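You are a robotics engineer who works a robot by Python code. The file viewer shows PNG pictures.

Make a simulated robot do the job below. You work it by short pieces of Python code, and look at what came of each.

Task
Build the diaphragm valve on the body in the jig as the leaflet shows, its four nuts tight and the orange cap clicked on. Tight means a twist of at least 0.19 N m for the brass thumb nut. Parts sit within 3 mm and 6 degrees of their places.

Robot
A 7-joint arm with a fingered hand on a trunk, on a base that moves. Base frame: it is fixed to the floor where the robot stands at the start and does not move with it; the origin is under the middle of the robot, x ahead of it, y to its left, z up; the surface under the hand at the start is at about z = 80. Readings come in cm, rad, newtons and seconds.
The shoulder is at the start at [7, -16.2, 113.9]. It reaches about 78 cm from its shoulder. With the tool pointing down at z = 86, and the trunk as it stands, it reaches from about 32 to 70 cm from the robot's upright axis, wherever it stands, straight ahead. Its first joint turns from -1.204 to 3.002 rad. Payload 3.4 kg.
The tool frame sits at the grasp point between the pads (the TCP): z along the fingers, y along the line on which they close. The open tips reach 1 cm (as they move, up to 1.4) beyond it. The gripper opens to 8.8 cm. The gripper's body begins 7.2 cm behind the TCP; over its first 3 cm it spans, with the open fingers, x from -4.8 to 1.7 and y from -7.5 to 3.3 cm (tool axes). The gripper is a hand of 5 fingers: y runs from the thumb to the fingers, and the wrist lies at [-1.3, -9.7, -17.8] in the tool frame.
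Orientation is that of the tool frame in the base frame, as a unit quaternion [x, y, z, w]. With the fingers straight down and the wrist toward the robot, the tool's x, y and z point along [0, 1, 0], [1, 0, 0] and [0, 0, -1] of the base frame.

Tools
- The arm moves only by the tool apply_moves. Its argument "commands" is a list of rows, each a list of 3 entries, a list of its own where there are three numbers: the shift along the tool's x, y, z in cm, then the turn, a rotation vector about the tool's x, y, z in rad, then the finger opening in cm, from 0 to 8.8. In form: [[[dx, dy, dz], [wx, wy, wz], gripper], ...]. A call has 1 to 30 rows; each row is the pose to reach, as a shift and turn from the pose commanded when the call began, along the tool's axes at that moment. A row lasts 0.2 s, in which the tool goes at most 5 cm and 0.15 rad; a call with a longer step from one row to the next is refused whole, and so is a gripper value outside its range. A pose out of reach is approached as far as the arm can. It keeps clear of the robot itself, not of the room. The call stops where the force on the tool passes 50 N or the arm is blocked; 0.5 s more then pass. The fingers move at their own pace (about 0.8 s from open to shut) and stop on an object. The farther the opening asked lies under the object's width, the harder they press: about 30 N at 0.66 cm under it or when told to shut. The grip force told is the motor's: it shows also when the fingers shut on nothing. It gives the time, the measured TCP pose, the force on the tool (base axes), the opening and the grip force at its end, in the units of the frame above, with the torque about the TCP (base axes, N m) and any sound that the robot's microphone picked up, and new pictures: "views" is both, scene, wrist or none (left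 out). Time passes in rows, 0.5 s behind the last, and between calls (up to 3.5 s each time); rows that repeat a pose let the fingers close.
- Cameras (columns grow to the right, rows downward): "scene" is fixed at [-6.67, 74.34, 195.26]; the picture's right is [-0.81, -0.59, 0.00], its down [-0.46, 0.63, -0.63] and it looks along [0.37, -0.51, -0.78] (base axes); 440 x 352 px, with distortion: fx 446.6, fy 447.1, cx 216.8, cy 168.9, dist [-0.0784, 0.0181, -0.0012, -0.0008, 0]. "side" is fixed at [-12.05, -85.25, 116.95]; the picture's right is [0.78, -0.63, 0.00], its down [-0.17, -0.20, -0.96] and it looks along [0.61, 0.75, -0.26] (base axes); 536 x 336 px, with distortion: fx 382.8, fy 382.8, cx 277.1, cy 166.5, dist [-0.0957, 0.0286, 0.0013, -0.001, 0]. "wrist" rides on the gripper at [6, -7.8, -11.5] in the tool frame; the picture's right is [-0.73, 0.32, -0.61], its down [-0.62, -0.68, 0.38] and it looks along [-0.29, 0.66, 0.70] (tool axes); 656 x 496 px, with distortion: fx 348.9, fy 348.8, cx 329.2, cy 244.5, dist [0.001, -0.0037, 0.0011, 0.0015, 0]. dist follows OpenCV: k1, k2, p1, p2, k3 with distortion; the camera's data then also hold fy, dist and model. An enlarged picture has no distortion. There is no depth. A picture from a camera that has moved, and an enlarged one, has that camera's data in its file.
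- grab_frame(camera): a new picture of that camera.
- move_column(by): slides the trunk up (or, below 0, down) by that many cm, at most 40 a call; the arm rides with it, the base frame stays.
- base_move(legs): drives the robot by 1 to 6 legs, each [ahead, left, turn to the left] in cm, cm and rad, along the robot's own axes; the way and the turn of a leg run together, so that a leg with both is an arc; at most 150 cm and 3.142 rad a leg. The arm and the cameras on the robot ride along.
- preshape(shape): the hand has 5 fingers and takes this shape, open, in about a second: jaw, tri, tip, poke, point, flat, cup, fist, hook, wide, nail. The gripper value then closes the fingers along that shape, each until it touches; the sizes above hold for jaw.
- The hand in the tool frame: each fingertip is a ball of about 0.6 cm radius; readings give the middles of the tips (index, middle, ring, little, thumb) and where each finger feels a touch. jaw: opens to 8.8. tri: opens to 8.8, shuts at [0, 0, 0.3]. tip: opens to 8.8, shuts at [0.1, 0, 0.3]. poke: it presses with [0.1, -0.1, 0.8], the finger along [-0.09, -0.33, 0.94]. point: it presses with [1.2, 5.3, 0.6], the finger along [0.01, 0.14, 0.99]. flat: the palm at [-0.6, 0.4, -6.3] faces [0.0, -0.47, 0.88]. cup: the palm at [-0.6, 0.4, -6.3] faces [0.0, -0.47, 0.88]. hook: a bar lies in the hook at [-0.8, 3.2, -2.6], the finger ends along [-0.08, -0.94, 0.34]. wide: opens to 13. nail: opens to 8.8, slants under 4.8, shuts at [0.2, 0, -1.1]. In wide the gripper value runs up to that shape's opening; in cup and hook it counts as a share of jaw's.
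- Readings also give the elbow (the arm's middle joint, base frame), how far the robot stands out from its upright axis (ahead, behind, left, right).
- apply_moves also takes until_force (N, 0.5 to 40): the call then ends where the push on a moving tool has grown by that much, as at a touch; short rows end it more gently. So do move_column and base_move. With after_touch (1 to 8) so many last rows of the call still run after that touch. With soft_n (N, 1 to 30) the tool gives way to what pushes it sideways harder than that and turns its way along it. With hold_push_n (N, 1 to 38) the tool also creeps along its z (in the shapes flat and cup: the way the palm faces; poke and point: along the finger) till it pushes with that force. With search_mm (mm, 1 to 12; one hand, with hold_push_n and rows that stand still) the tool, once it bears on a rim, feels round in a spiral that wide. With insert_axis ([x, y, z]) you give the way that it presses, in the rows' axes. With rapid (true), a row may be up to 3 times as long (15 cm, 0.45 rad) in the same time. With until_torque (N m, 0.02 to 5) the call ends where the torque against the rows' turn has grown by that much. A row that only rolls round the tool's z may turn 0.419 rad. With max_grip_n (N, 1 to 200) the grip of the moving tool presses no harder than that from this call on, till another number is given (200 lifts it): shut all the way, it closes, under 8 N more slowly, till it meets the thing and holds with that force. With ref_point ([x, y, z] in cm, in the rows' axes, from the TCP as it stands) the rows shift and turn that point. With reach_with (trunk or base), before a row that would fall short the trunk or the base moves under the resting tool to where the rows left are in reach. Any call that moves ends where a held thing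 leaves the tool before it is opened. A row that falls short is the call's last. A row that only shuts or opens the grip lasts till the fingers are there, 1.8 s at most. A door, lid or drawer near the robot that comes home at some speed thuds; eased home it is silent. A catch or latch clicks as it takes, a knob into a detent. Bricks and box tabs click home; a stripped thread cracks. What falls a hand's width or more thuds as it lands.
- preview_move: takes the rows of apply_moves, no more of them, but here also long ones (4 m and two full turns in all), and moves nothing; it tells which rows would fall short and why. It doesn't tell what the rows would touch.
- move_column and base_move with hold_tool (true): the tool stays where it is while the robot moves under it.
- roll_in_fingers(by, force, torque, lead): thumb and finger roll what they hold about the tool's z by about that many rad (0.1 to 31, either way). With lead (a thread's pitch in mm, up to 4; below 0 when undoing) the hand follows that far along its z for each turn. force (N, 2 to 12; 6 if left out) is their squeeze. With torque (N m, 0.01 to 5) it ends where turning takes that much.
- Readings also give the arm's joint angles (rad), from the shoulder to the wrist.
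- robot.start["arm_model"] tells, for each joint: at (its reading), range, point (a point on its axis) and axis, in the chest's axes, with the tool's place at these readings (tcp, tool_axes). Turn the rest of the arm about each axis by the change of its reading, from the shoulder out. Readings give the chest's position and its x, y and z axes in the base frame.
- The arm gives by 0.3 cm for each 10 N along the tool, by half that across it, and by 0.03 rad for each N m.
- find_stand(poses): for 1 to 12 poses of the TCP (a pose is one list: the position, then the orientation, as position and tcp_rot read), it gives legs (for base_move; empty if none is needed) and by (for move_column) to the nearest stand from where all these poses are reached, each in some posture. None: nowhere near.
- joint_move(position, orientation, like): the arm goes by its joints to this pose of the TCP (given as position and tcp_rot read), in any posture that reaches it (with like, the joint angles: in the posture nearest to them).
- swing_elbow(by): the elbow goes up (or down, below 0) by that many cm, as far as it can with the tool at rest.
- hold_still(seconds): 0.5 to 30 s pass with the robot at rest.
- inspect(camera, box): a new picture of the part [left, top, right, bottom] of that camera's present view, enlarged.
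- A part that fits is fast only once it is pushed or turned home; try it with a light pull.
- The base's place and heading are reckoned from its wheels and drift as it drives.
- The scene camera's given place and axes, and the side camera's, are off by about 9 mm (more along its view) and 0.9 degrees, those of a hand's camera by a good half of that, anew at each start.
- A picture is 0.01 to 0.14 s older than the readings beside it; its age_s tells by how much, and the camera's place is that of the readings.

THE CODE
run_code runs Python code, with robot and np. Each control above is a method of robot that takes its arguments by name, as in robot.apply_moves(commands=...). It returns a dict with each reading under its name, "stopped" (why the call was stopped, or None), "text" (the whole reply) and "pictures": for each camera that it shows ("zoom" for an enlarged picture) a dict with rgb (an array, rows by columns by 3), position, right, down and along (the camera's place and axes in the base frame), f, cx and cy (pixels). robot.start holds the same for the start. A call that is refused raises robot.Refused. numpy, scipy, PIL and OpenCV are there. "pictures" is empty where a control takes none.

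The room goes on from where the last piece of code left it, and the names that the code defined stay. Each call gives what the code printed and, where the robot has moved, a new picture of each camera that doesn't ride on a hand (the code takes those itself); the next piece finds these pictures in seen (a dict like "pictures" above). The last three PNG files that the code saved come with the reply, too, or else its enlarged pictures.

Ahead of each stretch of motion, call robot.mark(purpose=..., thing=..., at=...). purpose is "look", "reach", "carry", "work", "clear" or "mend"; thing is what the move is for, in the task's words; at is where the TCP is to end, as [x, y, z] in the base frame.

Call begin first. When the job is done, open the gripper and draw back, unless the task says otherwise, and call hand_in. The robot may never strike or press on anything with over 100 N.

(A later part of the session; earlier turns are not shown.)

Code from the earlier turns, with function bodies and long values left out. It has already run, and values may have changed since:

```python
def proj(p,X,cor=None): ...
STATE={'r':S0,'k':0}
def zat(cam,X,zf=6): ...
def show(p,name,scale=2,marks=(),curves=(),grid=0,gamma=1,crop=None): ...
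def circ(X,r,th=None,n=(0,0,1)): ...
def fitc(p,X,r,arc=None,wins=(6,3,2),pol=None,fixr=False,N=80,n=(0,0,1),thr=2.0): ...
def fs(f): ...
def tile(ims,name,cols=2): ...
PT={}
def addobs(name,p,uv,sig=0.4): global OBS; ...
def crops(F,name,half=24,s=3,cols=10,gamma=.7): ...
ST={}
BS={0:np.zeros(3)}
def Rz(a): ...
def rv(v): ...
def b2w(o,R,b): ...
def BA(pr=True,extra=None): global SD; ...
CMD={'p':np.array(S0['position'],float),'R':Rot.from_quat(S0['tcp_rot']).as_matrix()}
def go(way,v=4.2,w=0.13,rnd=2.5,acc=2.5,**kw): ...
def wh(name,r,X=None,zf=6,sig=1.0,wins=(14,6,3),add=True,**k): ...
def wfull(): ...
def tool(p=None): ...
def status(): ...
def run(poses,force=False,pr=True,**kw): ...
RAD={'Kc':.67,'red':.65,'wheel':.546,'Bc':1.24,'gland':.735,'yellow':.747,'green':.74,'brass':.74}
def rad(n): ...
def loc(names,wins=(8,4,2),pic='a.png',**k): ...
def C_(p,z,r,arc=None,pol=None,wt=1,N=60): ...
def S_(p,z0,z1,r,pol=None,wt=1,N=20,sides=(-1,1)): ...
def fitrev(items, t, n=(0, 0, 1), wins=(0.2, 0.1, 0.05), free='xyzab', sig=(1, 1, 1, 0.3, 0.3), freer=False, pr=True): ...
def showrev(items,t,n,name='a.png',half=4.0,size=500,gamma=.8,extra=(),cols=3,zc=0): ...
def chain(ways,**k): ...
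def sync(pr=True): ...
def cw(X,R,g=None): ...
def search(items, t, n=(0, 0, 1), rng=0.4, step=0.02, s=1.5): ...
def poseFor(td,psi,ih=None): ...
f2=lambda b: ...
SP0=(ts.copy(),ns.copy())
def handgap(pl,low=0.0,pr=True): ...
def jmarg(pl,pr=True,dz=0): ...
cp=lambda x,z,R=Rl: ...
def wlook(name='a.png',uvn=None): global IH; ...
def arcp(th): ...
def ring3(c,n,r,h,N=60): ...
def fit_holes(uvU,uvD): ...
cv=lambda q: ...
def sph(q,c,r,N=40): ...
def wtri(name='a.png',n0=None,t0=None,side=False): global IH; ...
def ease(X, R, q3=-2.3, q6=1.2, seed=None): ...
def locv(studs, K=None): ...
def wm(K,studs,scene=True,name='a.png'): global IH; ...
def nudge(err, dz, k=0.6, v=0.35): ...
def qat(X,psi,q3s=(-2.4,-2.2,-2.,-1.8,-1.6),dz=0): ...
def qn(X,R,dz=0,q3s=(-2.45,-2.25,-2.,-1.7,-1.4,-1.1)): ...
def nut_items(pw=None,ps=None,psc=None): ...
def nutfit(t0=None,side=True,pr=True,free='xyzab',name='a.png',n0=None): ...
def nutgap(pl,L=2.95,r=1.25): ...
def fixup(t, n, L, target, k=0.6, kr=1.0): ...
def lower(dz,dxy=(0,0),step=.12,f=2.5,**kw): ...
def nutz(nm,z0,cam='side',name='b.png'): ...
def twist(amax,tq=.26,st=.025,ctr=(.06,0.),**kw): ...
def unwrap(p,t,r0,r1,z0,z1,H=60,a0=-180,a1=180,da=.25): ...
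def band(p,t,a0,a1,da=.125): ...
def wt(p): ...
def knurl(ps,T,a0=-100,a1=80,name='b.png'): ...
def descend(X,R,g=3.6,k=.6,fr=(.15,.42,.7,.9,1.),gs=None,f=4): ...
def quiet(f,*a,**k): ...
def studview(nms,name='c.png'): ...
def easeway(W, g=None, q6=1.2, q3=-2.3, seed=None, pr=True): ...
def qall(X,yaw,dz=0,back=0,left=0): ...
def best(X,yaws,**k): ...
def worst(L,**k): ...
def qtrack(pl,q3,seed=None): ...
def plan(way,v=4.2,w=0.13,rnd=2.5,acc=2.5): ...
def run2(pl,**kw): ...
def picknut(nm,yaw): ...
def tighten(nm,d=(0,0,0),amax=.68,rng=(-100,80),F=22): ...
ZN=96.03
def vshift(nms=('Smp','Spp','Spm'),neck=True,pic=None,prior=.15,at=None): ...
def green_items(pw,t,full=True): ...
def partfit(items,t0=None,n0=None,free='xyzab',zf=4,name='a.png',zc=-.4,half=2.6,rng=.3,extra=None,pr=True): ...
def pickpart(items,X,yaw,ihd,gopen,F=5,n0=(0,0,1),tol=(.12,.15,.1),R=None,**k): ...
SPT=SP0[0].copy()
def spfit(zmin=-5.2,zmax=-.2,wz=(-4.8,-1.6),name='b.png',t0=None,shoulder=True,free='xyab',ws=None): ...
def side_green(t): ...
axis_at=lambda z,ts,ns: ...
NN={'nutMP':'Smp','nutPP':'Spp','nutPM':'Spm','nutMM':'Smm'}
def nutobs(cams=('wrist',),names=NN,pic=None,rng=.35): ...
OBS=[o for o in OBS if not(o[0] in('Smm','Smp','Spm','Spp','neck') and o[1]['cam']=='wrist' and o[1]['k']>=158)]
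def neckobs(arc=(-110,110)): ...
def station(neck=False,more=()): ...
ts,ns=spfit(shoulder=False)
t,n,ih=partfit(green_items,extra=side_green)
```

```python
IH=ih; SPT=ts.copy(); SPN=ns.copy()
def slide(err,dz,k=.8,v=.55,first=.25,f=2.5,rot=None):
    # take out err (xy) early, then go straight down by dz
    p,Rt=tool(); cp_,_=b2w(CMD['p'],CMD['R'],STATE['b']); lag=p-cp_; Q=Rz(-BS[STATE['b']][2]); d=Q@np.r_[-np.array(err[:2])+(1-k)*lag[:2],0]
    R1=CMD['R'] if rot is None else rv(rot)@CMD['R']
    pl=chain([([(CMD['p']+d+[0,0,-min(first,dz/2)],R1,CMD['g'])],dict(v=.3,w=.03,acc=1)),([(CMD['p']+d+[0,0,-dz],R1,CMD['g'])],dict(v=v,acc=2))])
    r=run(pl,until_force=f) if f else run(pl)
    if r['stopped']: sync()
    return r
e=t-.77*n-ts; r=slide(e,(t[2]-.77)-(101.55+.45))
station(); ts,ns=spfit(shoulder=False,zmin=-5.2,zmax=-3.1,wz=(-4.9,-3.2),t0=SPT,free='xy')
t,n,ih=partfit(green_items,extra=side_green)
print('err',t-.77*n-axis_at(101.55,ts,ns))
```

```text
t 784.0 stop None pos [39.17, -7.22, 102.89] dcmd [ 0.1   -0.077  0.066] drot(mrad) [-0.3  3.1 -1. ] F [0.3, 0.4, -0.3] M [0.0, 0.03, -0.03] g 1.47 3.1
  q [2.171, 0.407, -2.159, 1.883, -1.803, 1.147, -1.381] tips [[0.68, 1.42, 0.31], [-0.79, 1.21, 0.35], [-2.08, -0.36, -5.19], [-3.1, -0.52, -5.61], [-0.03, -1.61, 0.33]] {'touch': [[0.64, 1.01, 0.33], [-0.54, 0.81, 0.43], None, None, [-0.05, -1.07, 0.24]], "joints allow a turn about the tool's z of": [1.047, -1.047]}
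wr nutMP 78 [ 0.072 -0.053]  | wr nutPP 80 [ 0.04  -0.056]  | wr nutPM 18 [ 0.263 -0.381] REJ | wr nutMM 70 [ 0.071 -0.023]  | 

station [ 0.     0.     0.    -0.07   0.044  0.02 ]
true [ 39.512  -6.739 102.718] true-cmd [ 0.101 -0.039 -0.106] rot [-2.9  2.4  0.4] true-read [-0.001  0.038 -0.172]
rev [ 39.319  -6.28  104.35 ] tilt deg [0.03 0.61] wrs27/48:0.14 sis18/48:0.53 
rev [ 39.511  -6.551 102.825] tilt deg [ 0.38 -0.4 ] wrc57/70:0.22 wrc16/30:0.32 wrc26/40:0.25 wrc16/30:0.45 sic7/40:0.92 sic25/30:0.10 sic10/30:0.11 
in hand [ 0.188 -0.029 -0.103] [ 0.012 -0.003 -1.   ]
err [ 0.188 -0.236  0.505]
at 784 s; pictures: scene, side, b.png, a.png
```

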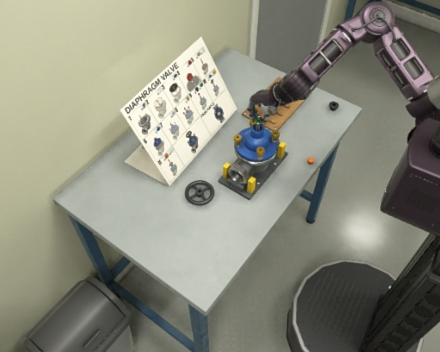

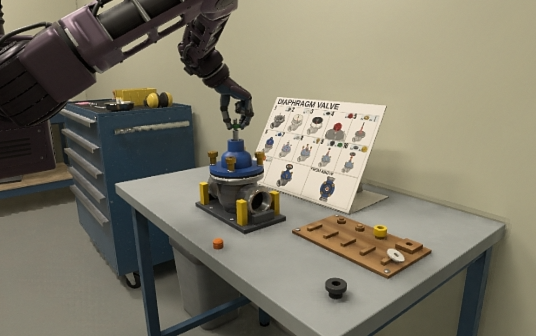

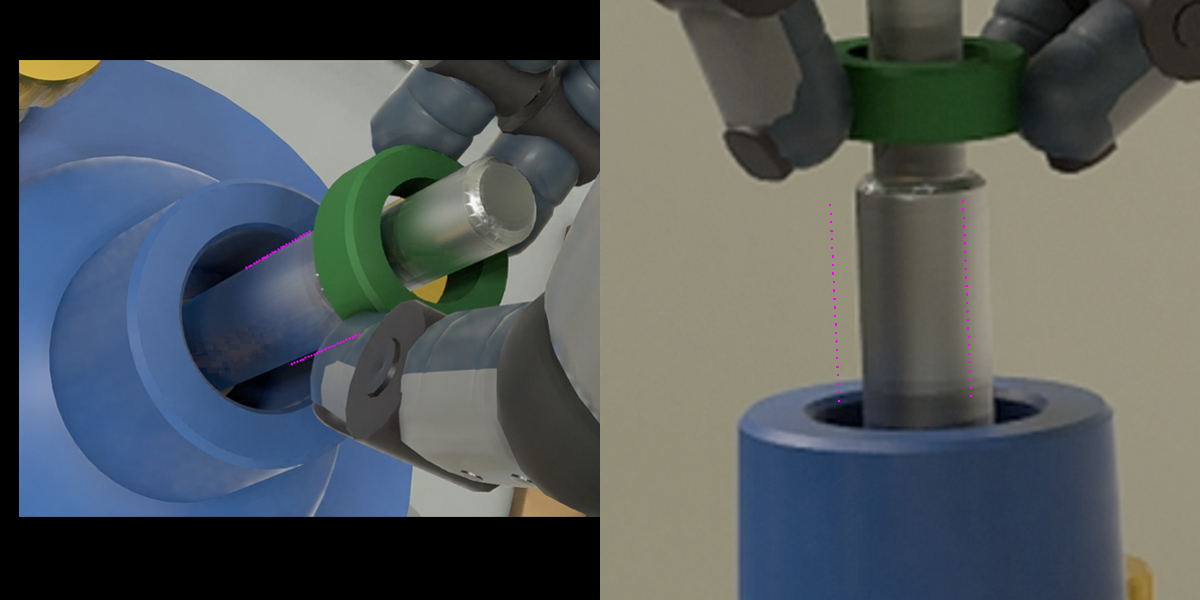

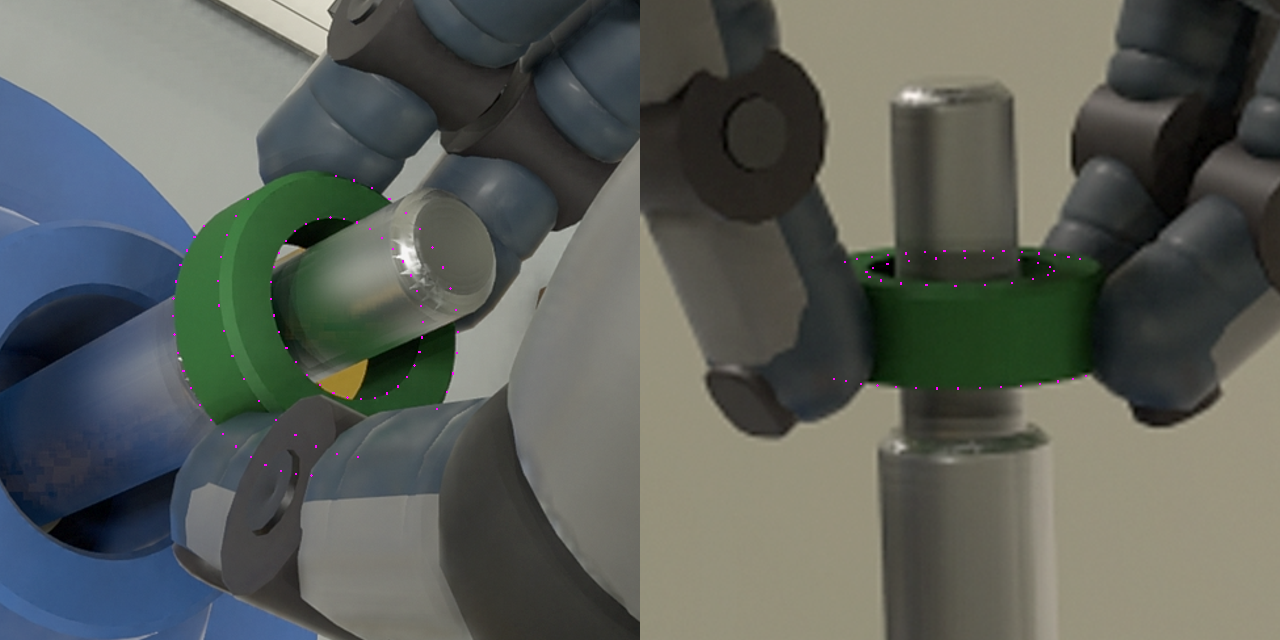

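```python
r=slide((.05,-.08),2.6,k=.9,v=.4,first=.12)
station(); t,n,ih=partfit(green_items,extra=side_green,t0=None)
print('err',t-.77*n-axis_at(99.04,SPT,SPN))
show(zat('side',PT['neck']+[0,0,1],10),'b.png',1.6,gamma=.7)
```

```text
t 785.6 stop stopped in row 5: the force on the tool changed by as much as was asked; the commanded pose now lies on the row's line, as far along as the tool got pos [39.04, -7.06, 102.14] dcmd [ 0.01   0.006 -0.15 ] drot(mrad) [-0.3  3.1  0.5] F [0.5, 0.4, 0.4] M [-0.01, -0.01, 0.01] g 1.58 4.8
  q [2.168, 0.398, -2.18, 1.892, -1.822, 1.127, -1.353] tips [[0.68, 1.42, 0.31], [-0.86, 1.26, 0.25], [-2.12, -0.48, -5.26], [-3.08, -0.49, -5.69], [-0.03, -1.61, 0.33]] {'touch': [[0.65, 1.01, 0.29], [-0.55, 0.86, 0.18], None, None, [0.12, -1.11, 0.25]], "joints allow a turn about the tool's z of": [1.222, -1.047], 'stopped in row 5': "the force on the tool changed by as much as was asked; the commanded pose now lies on the row's line, as far along as the tool got"}
sync [ 0.045  0.017 -0.127] [-0.2 -1.   0.7] 0.008 18
wr nutMP 78 [-0.051 -0.003]  | wr nutPP 80 [ 0.035 -0.004]  | wr nutPM 19 [ 0.165 -0.353] REJ | wr nutMM 72 [-0.059 -0.082]  | 

station [-0.     0.     0.     0.067 -0.011 -0.146]
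true [ 39.402  -6.701 102.015] true-cmd [-0.023 -0.095 -0.148] rot [-1.3  2.9  0.8] true-read [ 0.012 -0.083 -0.125]
rev [ 39.472  -6.487 102.102] tilt deg [0.56 0.74] wrc52/70:0.14 wrc18/30:0.23 wrc26/40:0.25 wrc14/30:0.23 sic12/40:0.47 sic2/30:0.52 sic6/30:0.52 
in hand [ 0.223  0.038 -0.084] [ 0.034 -0.002 -0.999]
err [-0.062 -0.02   2.293]
at 786 s; pictures: scene, side, a.png, b.png
```

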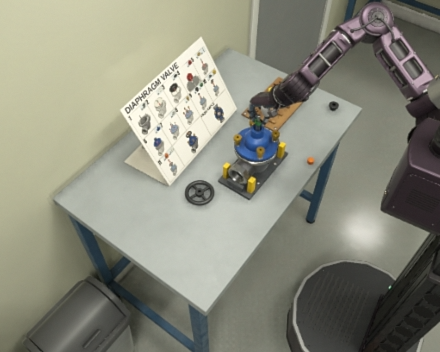

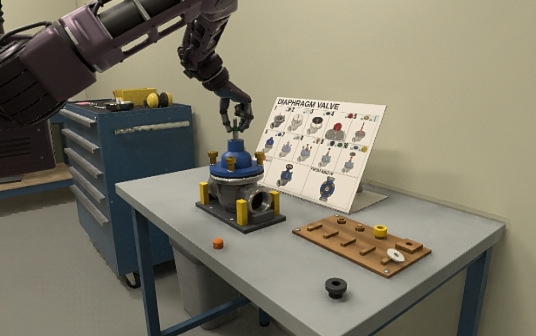

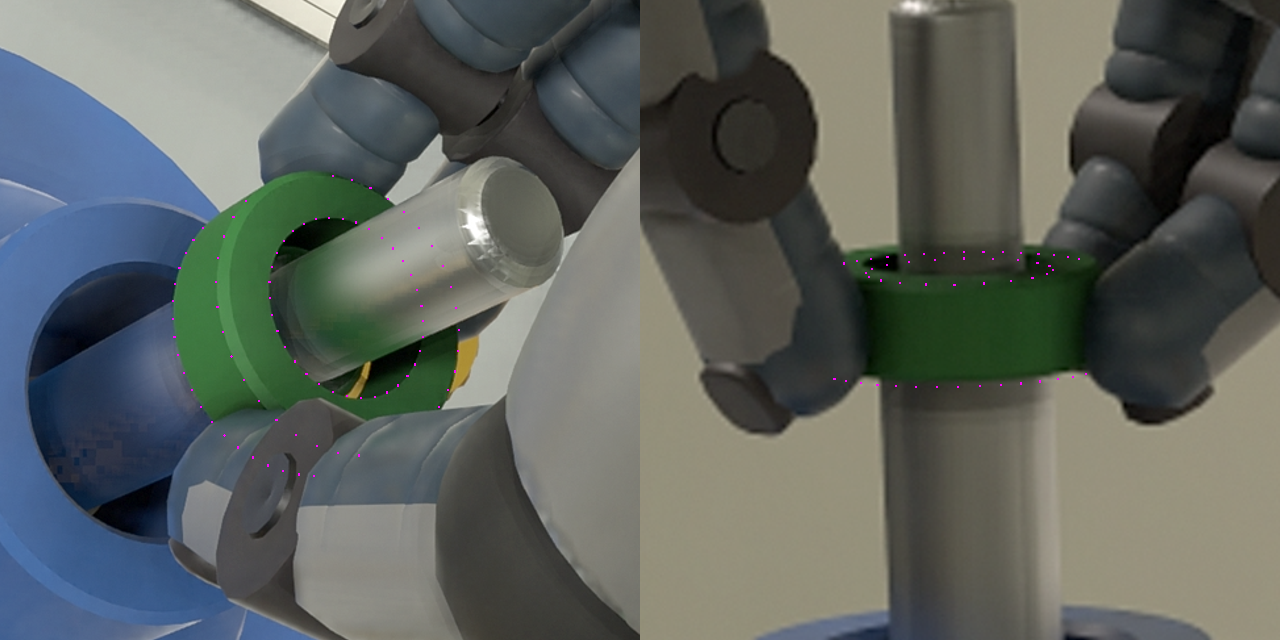

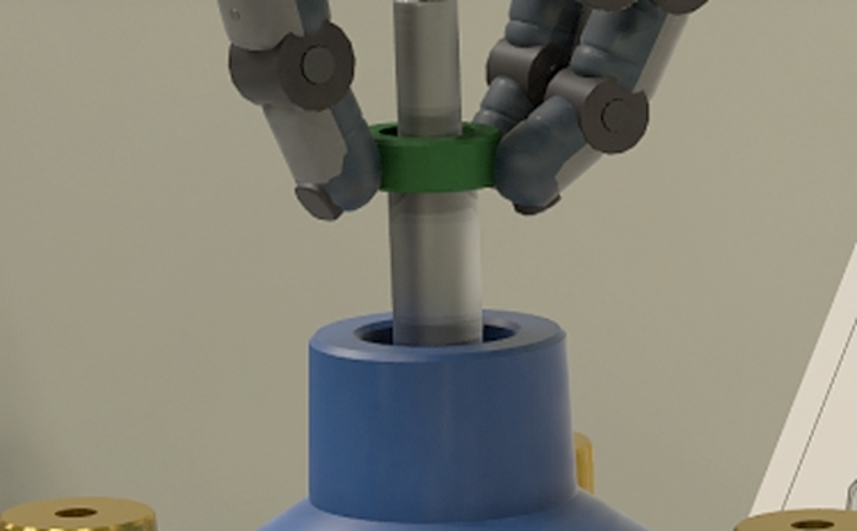

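```python
r=lower(2.0,(.04,.02),step=.25,f=3.5)
if r['stopped']: sync()
station(); t,n,ih=partfit(green_items,extra=side_green,t0=None)
print('err',t-.77*n-axis_at(99.04,SPT,SPN))
show(zat('side',PT['neck']+[0,0,1],10),'b.png',1.6,gamma=.7)
```

```text
t 787.9 stop None pos [38.98, -7.18, 100.09] dcmd [-0.135 -0.15  -0.073] drot(mrad) [-0.1  4.  -0.2] F [-0.5, -0.1, -0.1] M [0.01, 0.0, 0.0] g 1.48 3.1
  q [2.126, 0.391, -2.196, 1.902, -1.876, 1.117, -1.307] tips [[0.74, 1.22, 0.31], [-0.82, 1.08, 0.33], [-2.08, -0.4, -5.23], [-2.97, -0.49, -5.56], [-0.01, -1.26, 0.23]] {'touch': [[0.6, 0.99, 0.35], [-0.51, 0.78, 0.3], None, None, [0.02, -1.16, 0.21]], "joints allow a turn about the tool's z of": [1.222, -1.047]}
wr nutMP 80 [-0.042  0.057]  | wr nutPP 80 [-0.023  0.055]  | wr nutPM 11 [-0.248  0.2  ] REJ | wr nutMM 71 [-0.038  0.05 ]  | 

station [-0.     0.    -0.     0.041 -0.047 -0.015]
true [ 39.352  -6.658 100.054] true-cmd [-0.117 -0.067 -0.109] rot [-2.6  1.8  0.7] true-read [ 0.017  0.084 -0.036]
rev [ 39.363  -6.21  100.075] tilt deg [2.14 0.08] wrc34/70:0.22 wrc19/30:0.15 wrc15/40:0.36 wrc12/30:0.51 sic6/40:0.16 sic18/30:0.20 sic11/30:0.20 
in hand [ 0.445 -0.052 -0.013] [ 0.025  0.028 -0.999]
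err [-0.191  0.265  0.265]
at 788 s; pictures: scene, side, a.png, b.png
```

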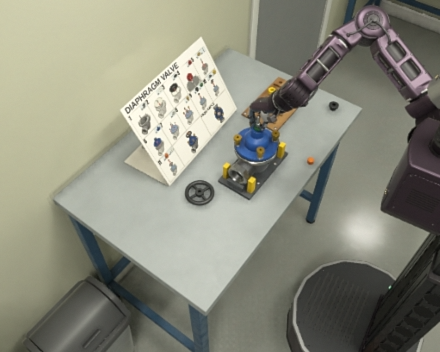

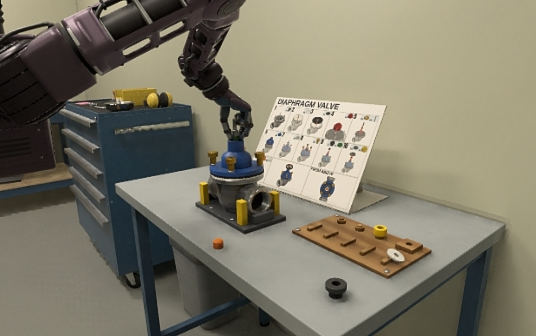

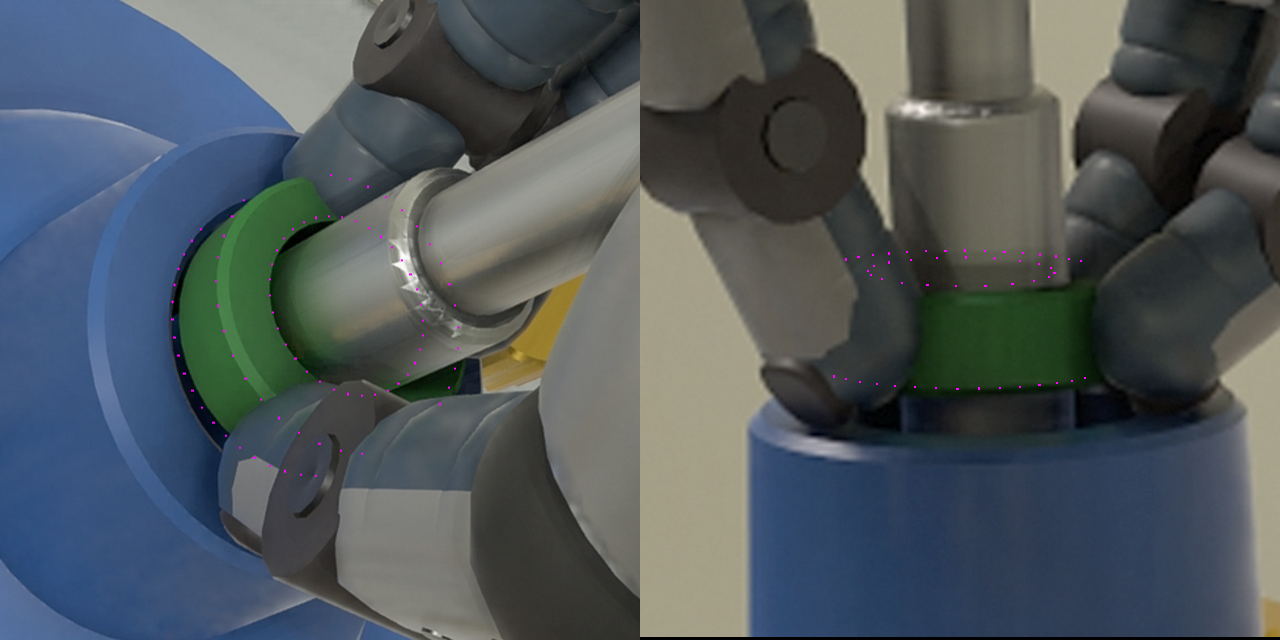

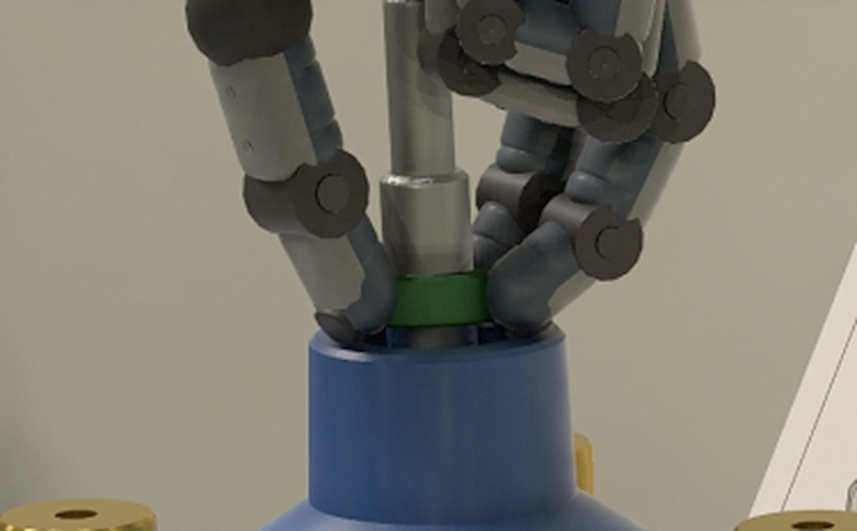

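```python
robot.mark(purpose='clear',thing='green ring',at=[float(v) for v in CMD['p']])
r=run([(CMD['p'].copy(),CMD['R'],4.2)]); print(r['text'][-200:])
tile([show(zat('wrist',PT['neck']-[0,0,.5],4),None,1.1,gamma=.6),show(zat('side',PT['neck']+[0,0,.5],12),None,1.3,gamma=.7)],'a.png',2)
```

```text
t 789.0 stop None pos [38.99, -7.19, 100.1] dcmd [-0.125 -0.16  -0.063] drot(mrad) [-0.1  4.  -0.2] F [-0.1, 0.3, -0.3] M [-0.02, 0.01, 0.0] g 4.09 0.1
  q [2.126, 0.391, -2.196, 1.902, -1.876, 1.117, -1.307] tips [[0.75, 2.69, 0.37], [-0.79, 2.67, 0.26], [-2.1, -0.59, -4.71], [-3.11, -0.6, -5.29], [-0.02, -2.71, 0.25]] {'mean force': [-0.04, -0.22, 0.24], "joints allow a turn about the tool's z of": [1.222, -1.047]}
y, heading: [-14.05, -7.21, 0.099]
stands out: [58.1, 26.1, 26.1, 32.9]
chest position: [-13.75, -7.12, 115.4]
chest axes: [[0.9953, 0.0973, -0.0009], [-0.0973, 0.9953, 0.0012], [0.001, -0.0011, 1.0]]
at 789 s; pictures: scene, side, a.png
```

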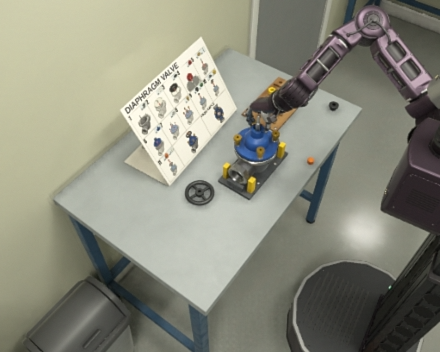

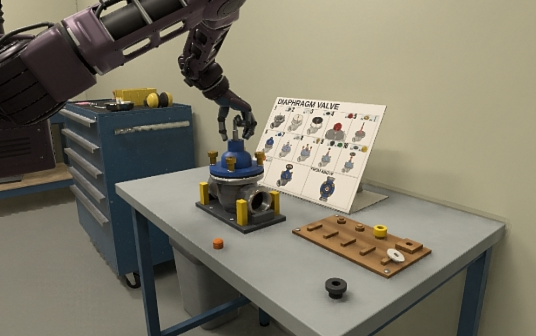

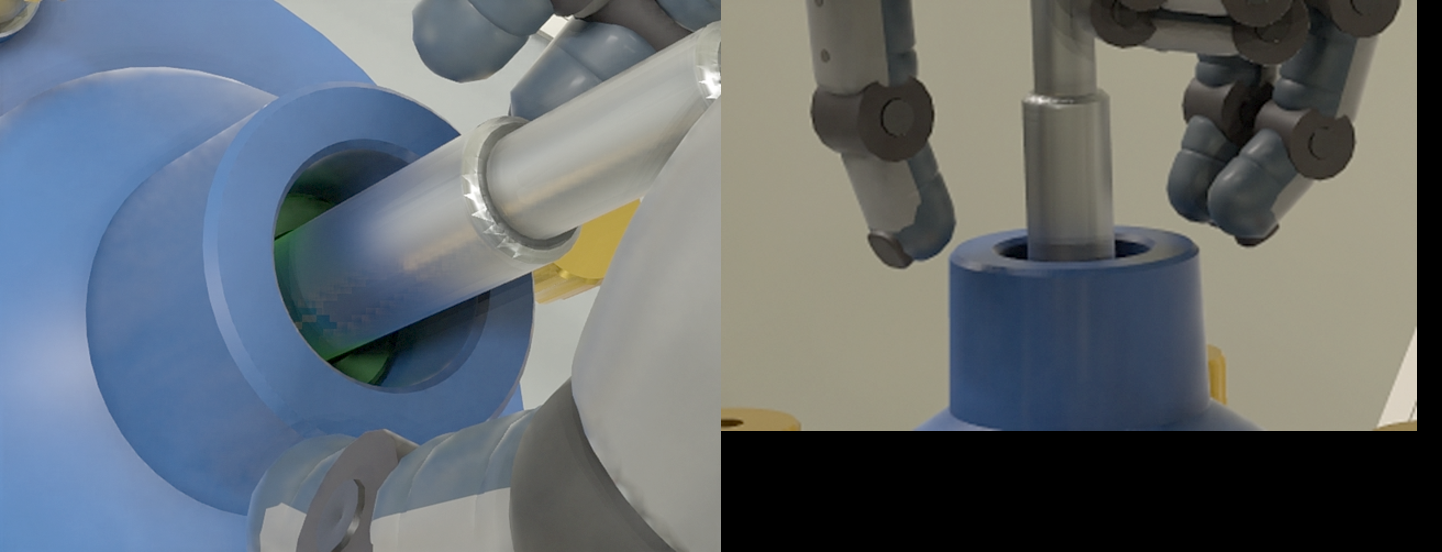

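```python
station(); pw=zat('wrist',PT['neck']-[0,0,.5],5)
f=fitc(pw,np.r_[39.49,-6.45,99.036],1.318,wins=(10,5,3,2),pol=None,arc=[(-100,100)],fixr=True); print('neck',fs(f)); NK=f['X'].copy()
ims=[]
for z in (97.6,97.8,98.0):
    cs=[proj(pw,circ(np.r_[NK[:2],z],r_,np.linspace(0,2*np.pi,120))) for r_ in (.748,1.115)]+[proj(pw,circ(NK,1.318,np.linspace(0,2*np.pi,60)))]
    u,v=proj(pw,NK-[0,0,.7]); ims.append(show(pw,None,1.6,curves=cs,gamma=.5,crop=(u-160,v-160,u+160,v+160)))
tile(ims,'a.png',3)
ys=list(range(-70,30,10)); print(ys)
for nm,X in (('gland',PT['gland']),('+3',PT['gland']+[0,0,3]),('mid',np.array([35,-35,95])),('mid2',np.array([39,-18,105]))):
    print('%-6s'%nm,' '.join(f2(qall(X,y)) for y in ys))
```

```text
wr nutMP 80 [-0.026  0.036]  | wr nutPP 80 [-0.001  0.039]  | wr nutPM 12 [-0.332  0.288] REJ | wr nutMM 67 [-0.026  0.02 ]  | 

station [-0.     0.    -0.     0.031 -0.033 -0.033]
true [ 39.357  -6.654 100.044] true-cmd [-0.115 -0.06  -0.119] rot [-2.4  1.7  0.6] true-read [ 0.008  0.101 -0.056]
neck X=[39.483 -6.464 99.036] r=1.318 rms=0.46 n=59
[-70, -60, -50, -40, -30, -20, -10, 0, 10, 20]
gland   0.13/6  0.22/6  0.32/6  0.31/5  0.31/5  0.35/5  0.47/5  0.58/7  0.03/7  0.29/7
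+3      0.06/6  0.15/6  0.25/6  0.36/6  0.40/5  0.47/5  0.60/5  0.48/7 -0.00/7  0.23/7
mid    -0.17/6 -0.12/6 -0.05/6  0.03/6  0.13/6  0.23/6  0.34/6  0.40/4  0.44/4  0.24/7
mid2   -0.13/6 -0.06/6  0.01/6  0.08/6  0.16/6  0.24/6  0.33/6  0.43/6  0.49/4  0.51/4
at 789 s; pictures: a.png
```

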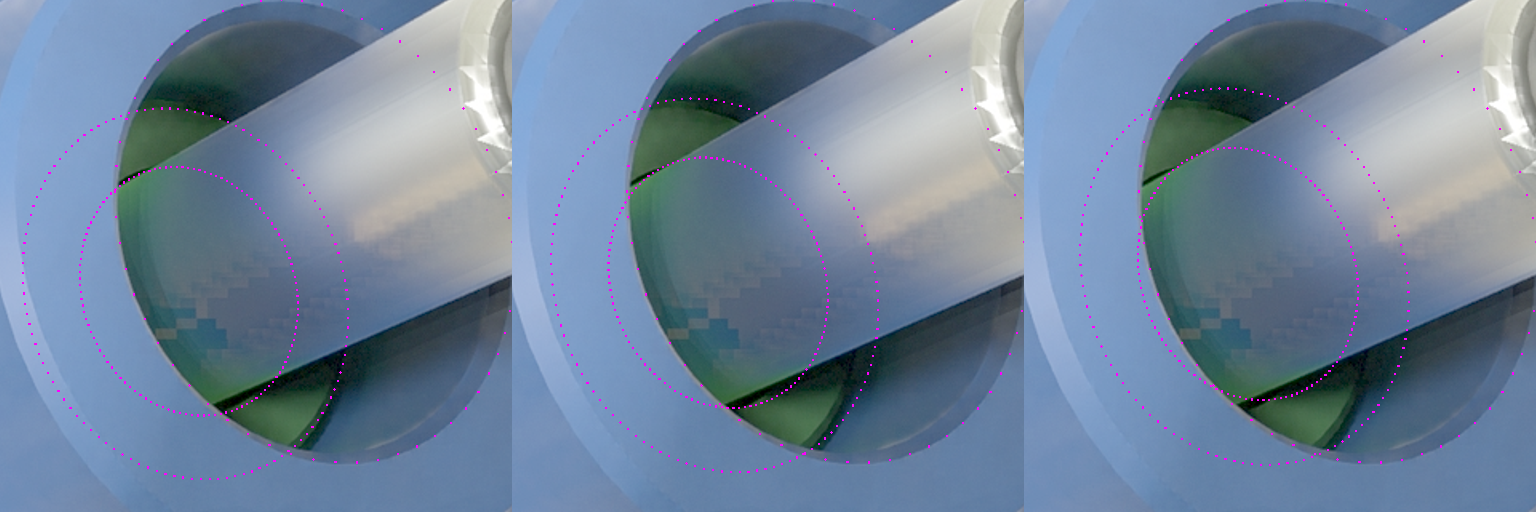

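```python
IHL=(np.array([.1,0,.06]),np.array([0,0,-1.]))
Xn,Rn=poseFor(PT['gland'],-20,IHL); p,Rt=tool()
W=[(39.5,-6.6,106.6,-8),(38,-17,106,-12),(33.5,-38,95,-18),(*(Xn+[0,0,3.0]),-20)]
way=easeway(W,g=5.6); way[0]=(CMD['p']+[0,0,7.2],CMD['R'],4.6)
pl=chain([(way,dict(v=3.8,w=.14,rnd=1.8,acc=2.5))]); print(len(pl)); m=jmarg(pl); g_=handgap(pl); print([np.round(b2w(a,b,STATE['b'])[0],1) for a,b,c in pl[:6]])
```

```text
ease [ 39.5  -6.6 106.6  -8. ] tilt 0.0 q [ 2.36  0.32 -2.3   1.85 -1.62  1.03 -1.44] 0.0 m 0.27 3
ease [ 38 -17 106 -12] tilt 0.0 q [ 2.37  0.68 -2.3   2.05 -1.79  1.15 -1.48] 0.0 m 0.26 6
ease [ 33.5 -38.   95.  -18. ] tilt 0.0 q [ 2.17  1.49 -2.3   2.17 -2.23  1.18 -1.88] 0.0 m 0.24 6
ease [ 31.3 -47.7  85.2 -20. ] tilt 0.0 q [ 1.87  1.65 -2.3   1.93 -2.39  0.79 -1.99] 0.0 m 0.27 3
17
jm 0.37/6 0.38/6 0.37/6 0.33/6 0.28/6 0.24/6 0.26/6 0.23/6 0.21/6 0.20/6 0.21/6 0.22/6 0.28/6 0.37/6 0.48/6 0.48/5 0.47/5 q [ 1.75  1.64 -2.2   1.93 -2.4   0.79 -1.97]
0.0ti 0.2ti 2.9ti 3.9ti 6.7fi 9.6fi 12.6fi 13.6ti 15.0ti 16.6ti 18.4fi 20.5ti 22.3ti 23.7ca 24.2ca 24.9ca 25.4ca | min (np.float64(0.0), 'tips', array([ 39.5,  -6.6, 100.9]))
[array([ 39.5,  -6.6, 101.6]), array([ 39.5,  -6.6, 104.5]), array([ 39.4,  -7.4, 107.2]), array([ 38.9, -10.9, 106.8]), array([ 38.4, -14.5, 106.3]), array([ 37.8, -17.9, 105.5])]
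at 789 s; pictures: none, as the robot has not moved
```

```python
robot.mark(purpose='reach',thing='black gland',at=[float(v) for v in cw(Xn,Rn)[0]])
r=run2(pl)
quiet(loc,['gland'],pic=None,pol=None,wins=(14,6,3,2)); p,Rt=status(); print('gland in tool',Rt.T@(PT['gland']-p))
pw=zat('wrist',PT['gland']-[0,0,1],3.5); ps=zat('side',PT['gland']-[0,0,1],10)
it=[C_(pw,0,.74),C_(pw,0,1.7),C_(pw,-.92,1.79,arc=[(-70,70)]),C_(pw,-.09,1.79,arc=[(-70,70)]),C_(pw,-2.25,1.15,arc=[(-50,50)]),C_(ps,0,.74),C_(ps,-.92,1.79,arc=[(-70,70)]),S_(ps,-.15,-.8,1.79,N=10),S_(ps,-1.7,-2.1,1.18,N=10)]
t,n=fitrev(it,PT['gland'],wins=(.08,.05,.03),free='xyz',freer=True); showrev(it,t,n,half=2.8,size=700,gamma=.5,zc=-1)
```

```text
t 793.2 stop None pos [30.48, -48.14, 85.38] dcmd [-0.037 -0.06   0.165] drot(mrad) [ 0.6 -4.4  0.3] F [0.6, 1.0, 0.6] M [-0.05, 0.03, 0.02] g 5.41 0.1
  q [1.923, 1.642, -2.354, 1.932, -2.405, 0.801, -1.976] tips [[0.66, 3.43, 0.33], [-0.78, 3.43, 0.3], [-2.14, -0.62, -4.6], [-3.11, -0.6, -5.29], [-0.23, -3.38, 0.24]] {"joints allow a turn about the tool's z of": [1.396, -0.349]}
gland X=[ 31.35  -47.646  82.155] r=0.751 rms=0.11 n=79 d [-0.013 -0.004  0.   ]
station [ 0.    -0.     0.     0.009  0.004  0.002]
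true [ 31.316 -47.735  85.269] true-cmd [-0.016  0.001  0.054] rot [-0.7 -3.1 -1.5] true-read [ 0.02   0.062 -0.111]
gland in tool [0.101 0.003 3.114]
rev [ 31.367 -47.644  82.154] tilt deg [0. 0.] wrc59/60:0.11 wrc26/60:0.12 wrc55/60:0.30 wrc49/60:0.07 wrc48/60:0.07 sic60/60:0.05 sic51/60:0.20 sis20/20:0.14 sis18/20:0.36 ('r', array([0.75 , 1.74 , 1.777, 1.802, 1.185, 0.745, 1.707, 1.792, 1.156]))
at 793 s; pictures: scene, side, a.png
```

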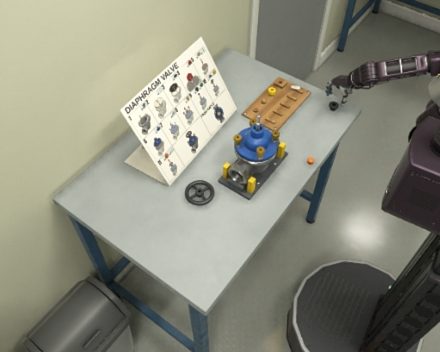

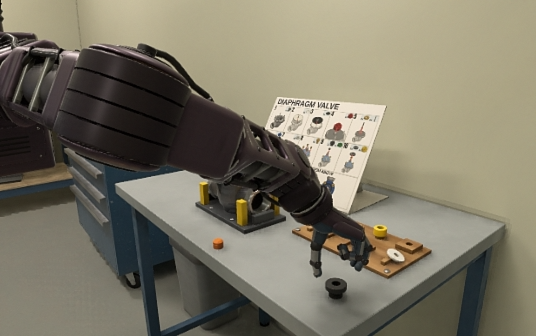

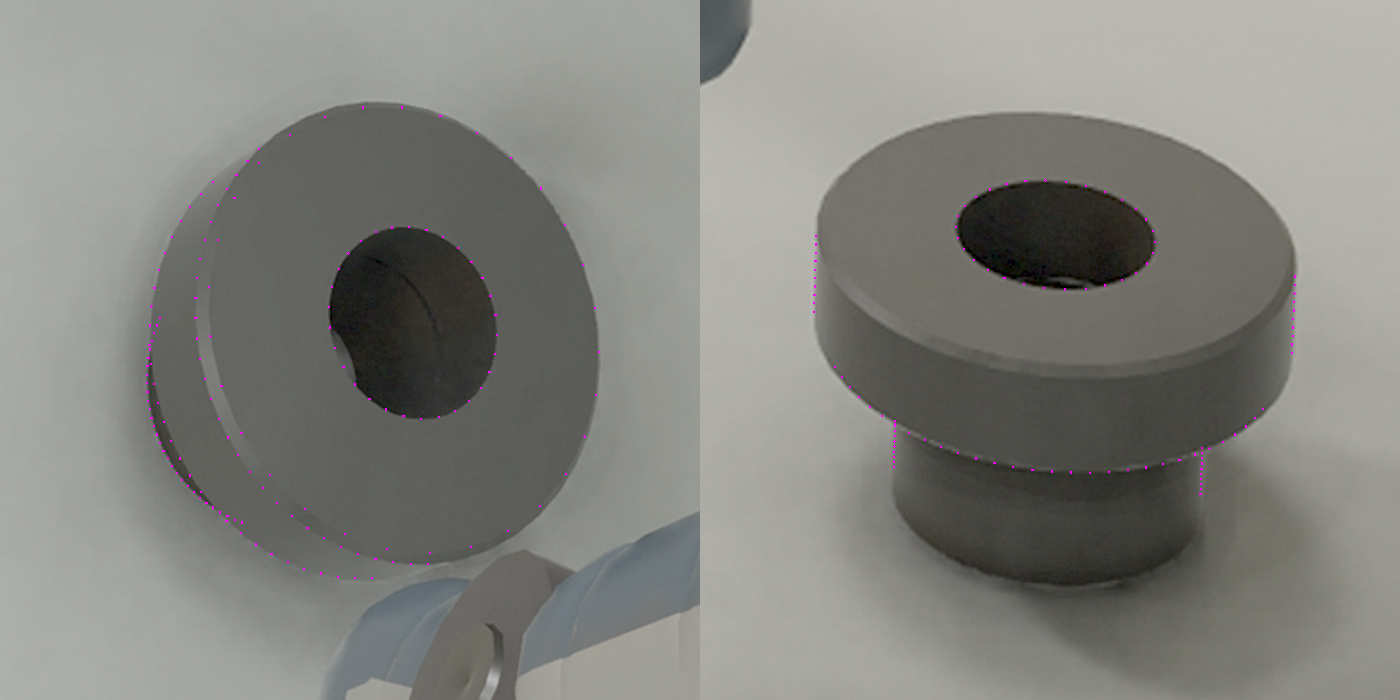

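```python
def gland_items(pw,t,full=True):
    it=[C_(pw,0,.749,N=70)]
    if full: it+=[C_(pw,-.07,1.797,arc=[(-60,30)],N=30,wt=.7),C_(pw,-.88,1.797,arc=[(-60,30)],N=30),C_(pw,0,1.74,arc=[(110,250)],N=30,wt=.7)]
    return it
def side_gland(t):
    ps=zat('side',t-[0,0,1],12); return [C_(ps,0,.748,N=40),S_(ps,-1.5,-2.1,1.17,N=12),C_(ps,-2.24,1.12,arc=[(-60,60)],N=30,wt=.7),C_(ps,0,1.74,arc=[(130,230)],N=30)]
t,n,ih=pickpart(gland_items,PT['gland'],-20,IHL,4.8,F=7,half=3.0,zf=3.5)
```

```text
t 794.9 stop None pos [30.54, -48.12, 82.27] dcmd [ 0.016 -0.039  0.005] drot(mrad) [ 0.6 -4.4  0.4] F [-0.5, 1.3, 0.8] M [0.01, -0.01, -0.02] g 4.79 0.1
  q [1.852, 1.578, -2.421, 1.883, -2.52, 0.703, -1.815] tips [[0.75, 3.01, 0.31], [-0.76, 3.03, 0.23], [-2.14, -0.62, -4.6], [-3.11, -0.6, -5.29], [-0.02, -3.18, 0.15]] {"joints allow a turn about the tool's z of": [1.92, -0.349]}
rev [ 31.473 -47.721  82.062] tilt deg [0. 0.] wrc70/70:0.08 wrc23/30:0.55 wrc30/30:0.46 wrc27/30:0.12 
in hand [0.128 0.113 0.129] [-0.001  0.004 -1.   ]
d [0.028 0.113 0.069]
t 796.5 stop None pos [30.56, -48.09, 82.29] dcmd [ 0.036 -0.009  0.025] drot(mrad) [ 0.6 -4.4  0.4] F [0.3, 1.1, 0.5] M [0.02, 0.03, 0.0] g 2.93 5.2
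  q [1.852, 1.578, -2.421, 1.883, -2.522, 0.703, -1.813] tips [[0.79, 1.88, 0.3], [-0.83, 1.91, 0.25], [-2.14, -0.58, -5.04], [-3.01, -0.73, -5.49], [0.0, -2.17, 0.21]] {'mean force': [-0.14, -0.03, 0.22], 'touch': [[0.74, 1.46, 0.26], [-0.48, 1.51, 0.29], None, None, [0.16, -1.78, 0.17]], "joints allow a turn about the tool's z of": [1.92, -0.349]}
rev [ 31.386 -47.638  82.048] tilt deg [0.54 2.14] wrc70/70:0.08 wrc23/30:0.33 wrc27/30:0.36 wrc21/30:0.32 
in hand [0.144 0.005 0.154] [ 0.038  0.001 -0.999]
at 796 s; pictures: scene, side, a.png
```

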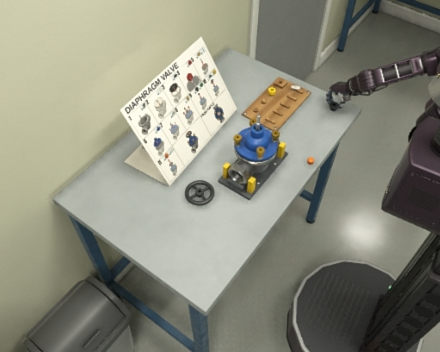

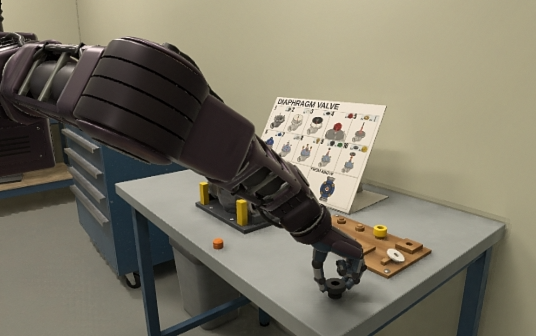

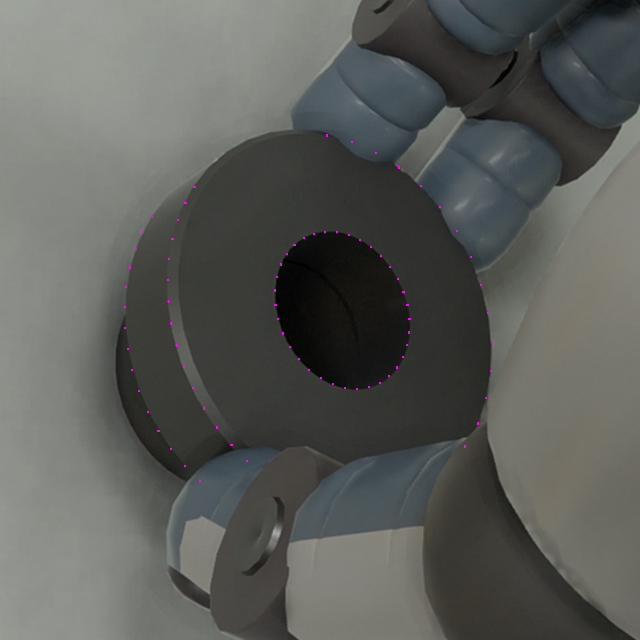

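```python
IH=ih; Xh,Rh=poseFor(SPT+[0,0,2.25+.6],-8)
robot.mark(purpose='carry',thing='black gland',at=[float(v) for v in cw(Xh,Rh)[0]])
r=go([(CMD['p']+[0,0,2.0],CMD['R'],0.0)],v=.8,acc=2,max_grip_n=7)
t,n,ih=partfit(gland_items,half=3.0,zf=3.5); IH=ih
show(zat('side',t-[0,0,.5],10),'b.png',1.6,gamma=.6)
```

```text
t 797.7 stop None pos [30.57, -48.13, 84.27] dcmd [ 0.046 -0.049  0.005] drot(mrad) [-2.2 -3.9  0.4] F [0.4, -0.3, 1.0] M [0.01, -0.01, 0.01] g 2.86 6.9
  q [1.88, 1.62, -2.36, 1.918, -2.443, 0.766, -1.922] tips [[0.73, 1.89, 0.34], [-0.85, 1.77, 0.26], [-2.16, -0.44, -5.5], [-3.05, -0.53, -5.9], [0.0, -2.17, 0.21]] {'touch': [[0.75, 1.48, 0.25], [-0.51, 1.47, 0.38], None, None, [0.14, -1.84, 0.27]], "joints allow a turn about the tool's z of": [1.571, -0.349]}
rev [ 31.461 -47.496  83.958] tilt deg [1.04 3.27] wrc70/70:0.07 wrc24/30:0.27 wrc24/30:0.46 wrc18/30:0.32 
in hand [ 0.159 -0.02   0.152] [ 0.061  0.    -0.998]
at 798 s; pictures: scene, side, a.png, b.png
```

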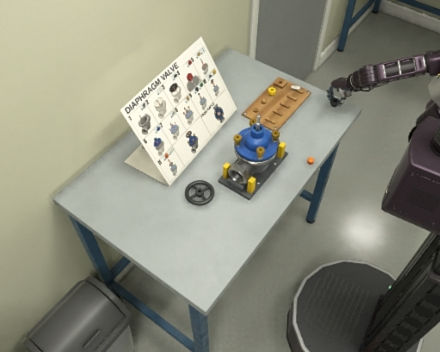

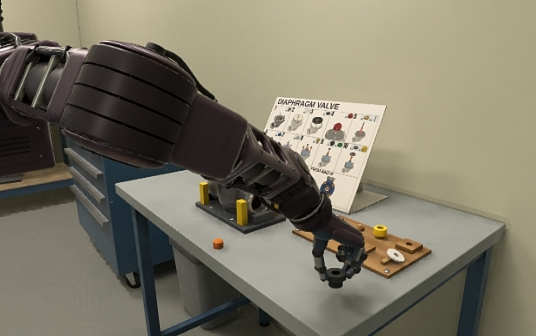

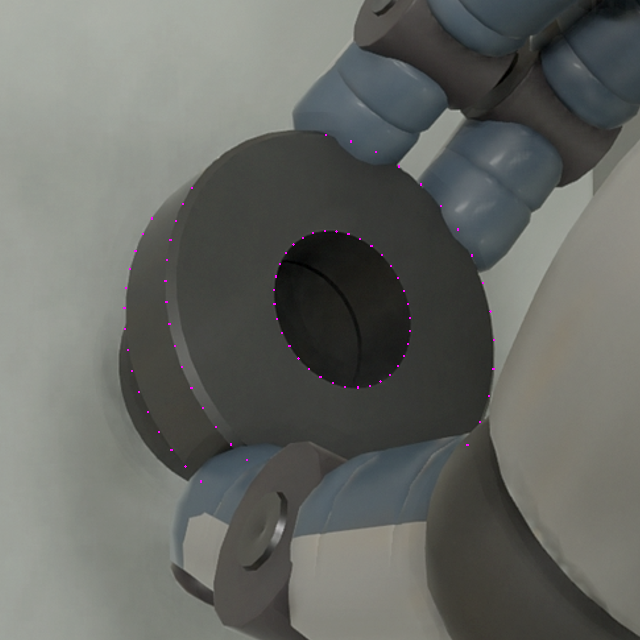

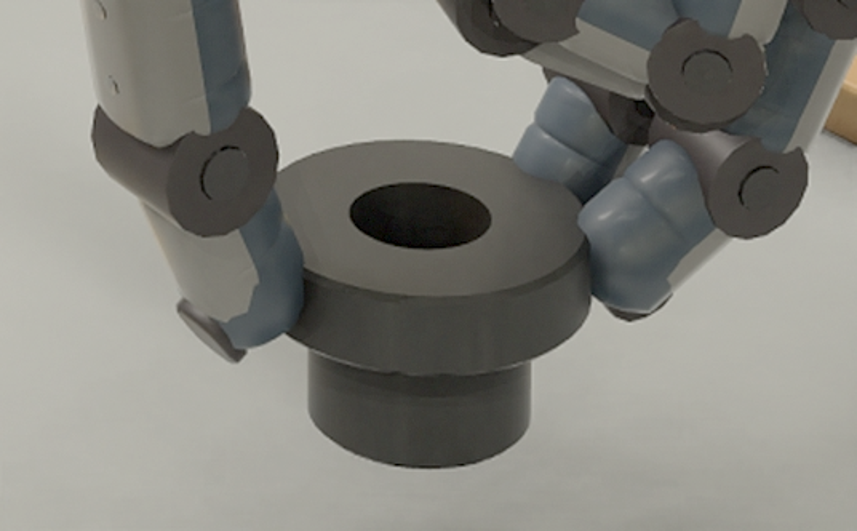

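```python
Xh,Rh=poseFor(SPT+[0,0,2.25+.75],-8)
W=[(33,-41,93.5,-18),(37.5,-20,107,-12),(39.3,-8.3,110,-8)]
way=easeway(W)+[cw(Xh+[0,0,1.0],Rh),cw(Xh,Rh)]
pl=chain([(way,dict(v=3.4,w=.12,rnd=2.0,acc=3.5))]); print(len(pl)); m=jmarg(pl); print(handgap(pl,low=2.4)); print(nutgap(pl,2.3,2.8))
assert m>.1
r=run2(pl,max_grip_n=5.5)
station(); t,n,ih=partfit(gland_items,half=3.0,zf=3.5); t,n,ih=partfit(gland_items,t0=t,n0=n,half=3.0,zf=3.5,extra=side_gland,rng=0)
print('err',t-2.25*n-SPT)
```

```text
ease [ 33.  -41.   93.5 -18. ] tilt 0.0 q [ 2.13  1.57 -2.3   2.12 -2.25  1.11 -1.98] 0.0 m 0.27 3
ease [ 37.5 -20.  107.  -12. ] tilt 0.0 q [ 2.4   0.79 -2.3   2.08 -1.79  1.18 -1.57] 0.0 m 0.24 6
ease [ 39.3  -8.3 110.   -8. ] tilt 0.0 q [ 2.43  0.37 -2.3   1.84 -1.55  1.04 -1.55] 0.0 m 0.27 3
18
jm 0.44/5 0.47/5 0.47/6 0.37/6 0.29/6 0.23/6 0.21/6 0.19/6 0.19/6 0.20/6 0.22/6 0.25/6 0.29/6 0.33/6 0.29/6 0.32/6 0.36/6 0.37/6 q [ 2.33  0.39 -2.24  1.86 -1.67  1.04 -1.43]
24.8ca 24.5ca 24.2ca 24.4ca 22.6ti 20.4ti 18.3ti 16.5ti 15.2ti 14.0ti 13.1ti 12.2ti 9.4ti 6.3ti 3.8ti 2.9ti 1.6ti 0.7ti | min (np.float64(0.7198170626577451), 'tips', array([ 39.5,  -6.6, 107.5]))
0.7198170626577451
[37.9 36.8 35.  33.  30.7 27.8 24.9 22.1 19.2 16.3 13.4 10.6  7.4  4.1  2.6  2.8  1.6  0.7]
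t 802.4 stop None pos [39.29, -7.07, 107.61] dcmd [0.119 0.004 0.118] drot(mrad) [4.3 1.9 0.8] F [-0.4, 0.5, -0.8] M [0.02, 0.04, 0.01] g 2.8 5.0
  q [2.234, 0.45, -2.094, 1.866, -1.726, 1.171, -1.452] tips [[0.73, 1.89, 0.34], [-0.85, 1.77, 0.26], [-2.1, -0.23, -5.49], [-3.05, -0.53, -5.9], [0.0, -2.17, 0.21]] {'touch': [[0.74, 1.5, 0.33], [-0.47, 1.36, 0.28], None, None, [0.13, -1.81, 0.2]], "joints allow a turn about the tool's z of": [1.047, -1.047]}
wr nutMP 78 [ 0.058 -0.088]  | wr nutPP 80 [ 0.084 -0.094]  | wr nutPM 14 [-0.144 -0.212] REJ | wr nutMM 78 [ 0.049 -0.118]  | 

station [ 0.     0.     0.001 -0.038  0.067 -0.063]
true [ 39.533  -6.636 107.473] true-cmd [ 0.009 -0.006 -0.019] rot [5.6 3.  0.5] true-read [-0.111 -0.011 -0.137]
rev [ 39.545  -6.474 107.309] tilt deg [ 0.78 -3.02] wrc68/70:0.08 wrc24/30:0.23 wrc21/30:0.49 wrc20/30:0.37 
in hand [ 0.15  -0.011  0.175] [ 0.016  0.018 -1.   ]
rev [ 39.545  -6.475 107.309] tilt deg [ 0.75 -3.07] wrc70/70:0.09 wrc24/30:0.26 wrc24/30:0.43 wrc19/30:0.37 sic17/40:0.40 sis2/24:0.75 sic4/30:0.88 sic16/30:0.29 
in hand [ 0.149 -0.01   0.175] [ 0.015  0.017 -1.   ]
err [-0.016  0.113  0.712]
at 802 s; pictures: scene, side, a.png
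```

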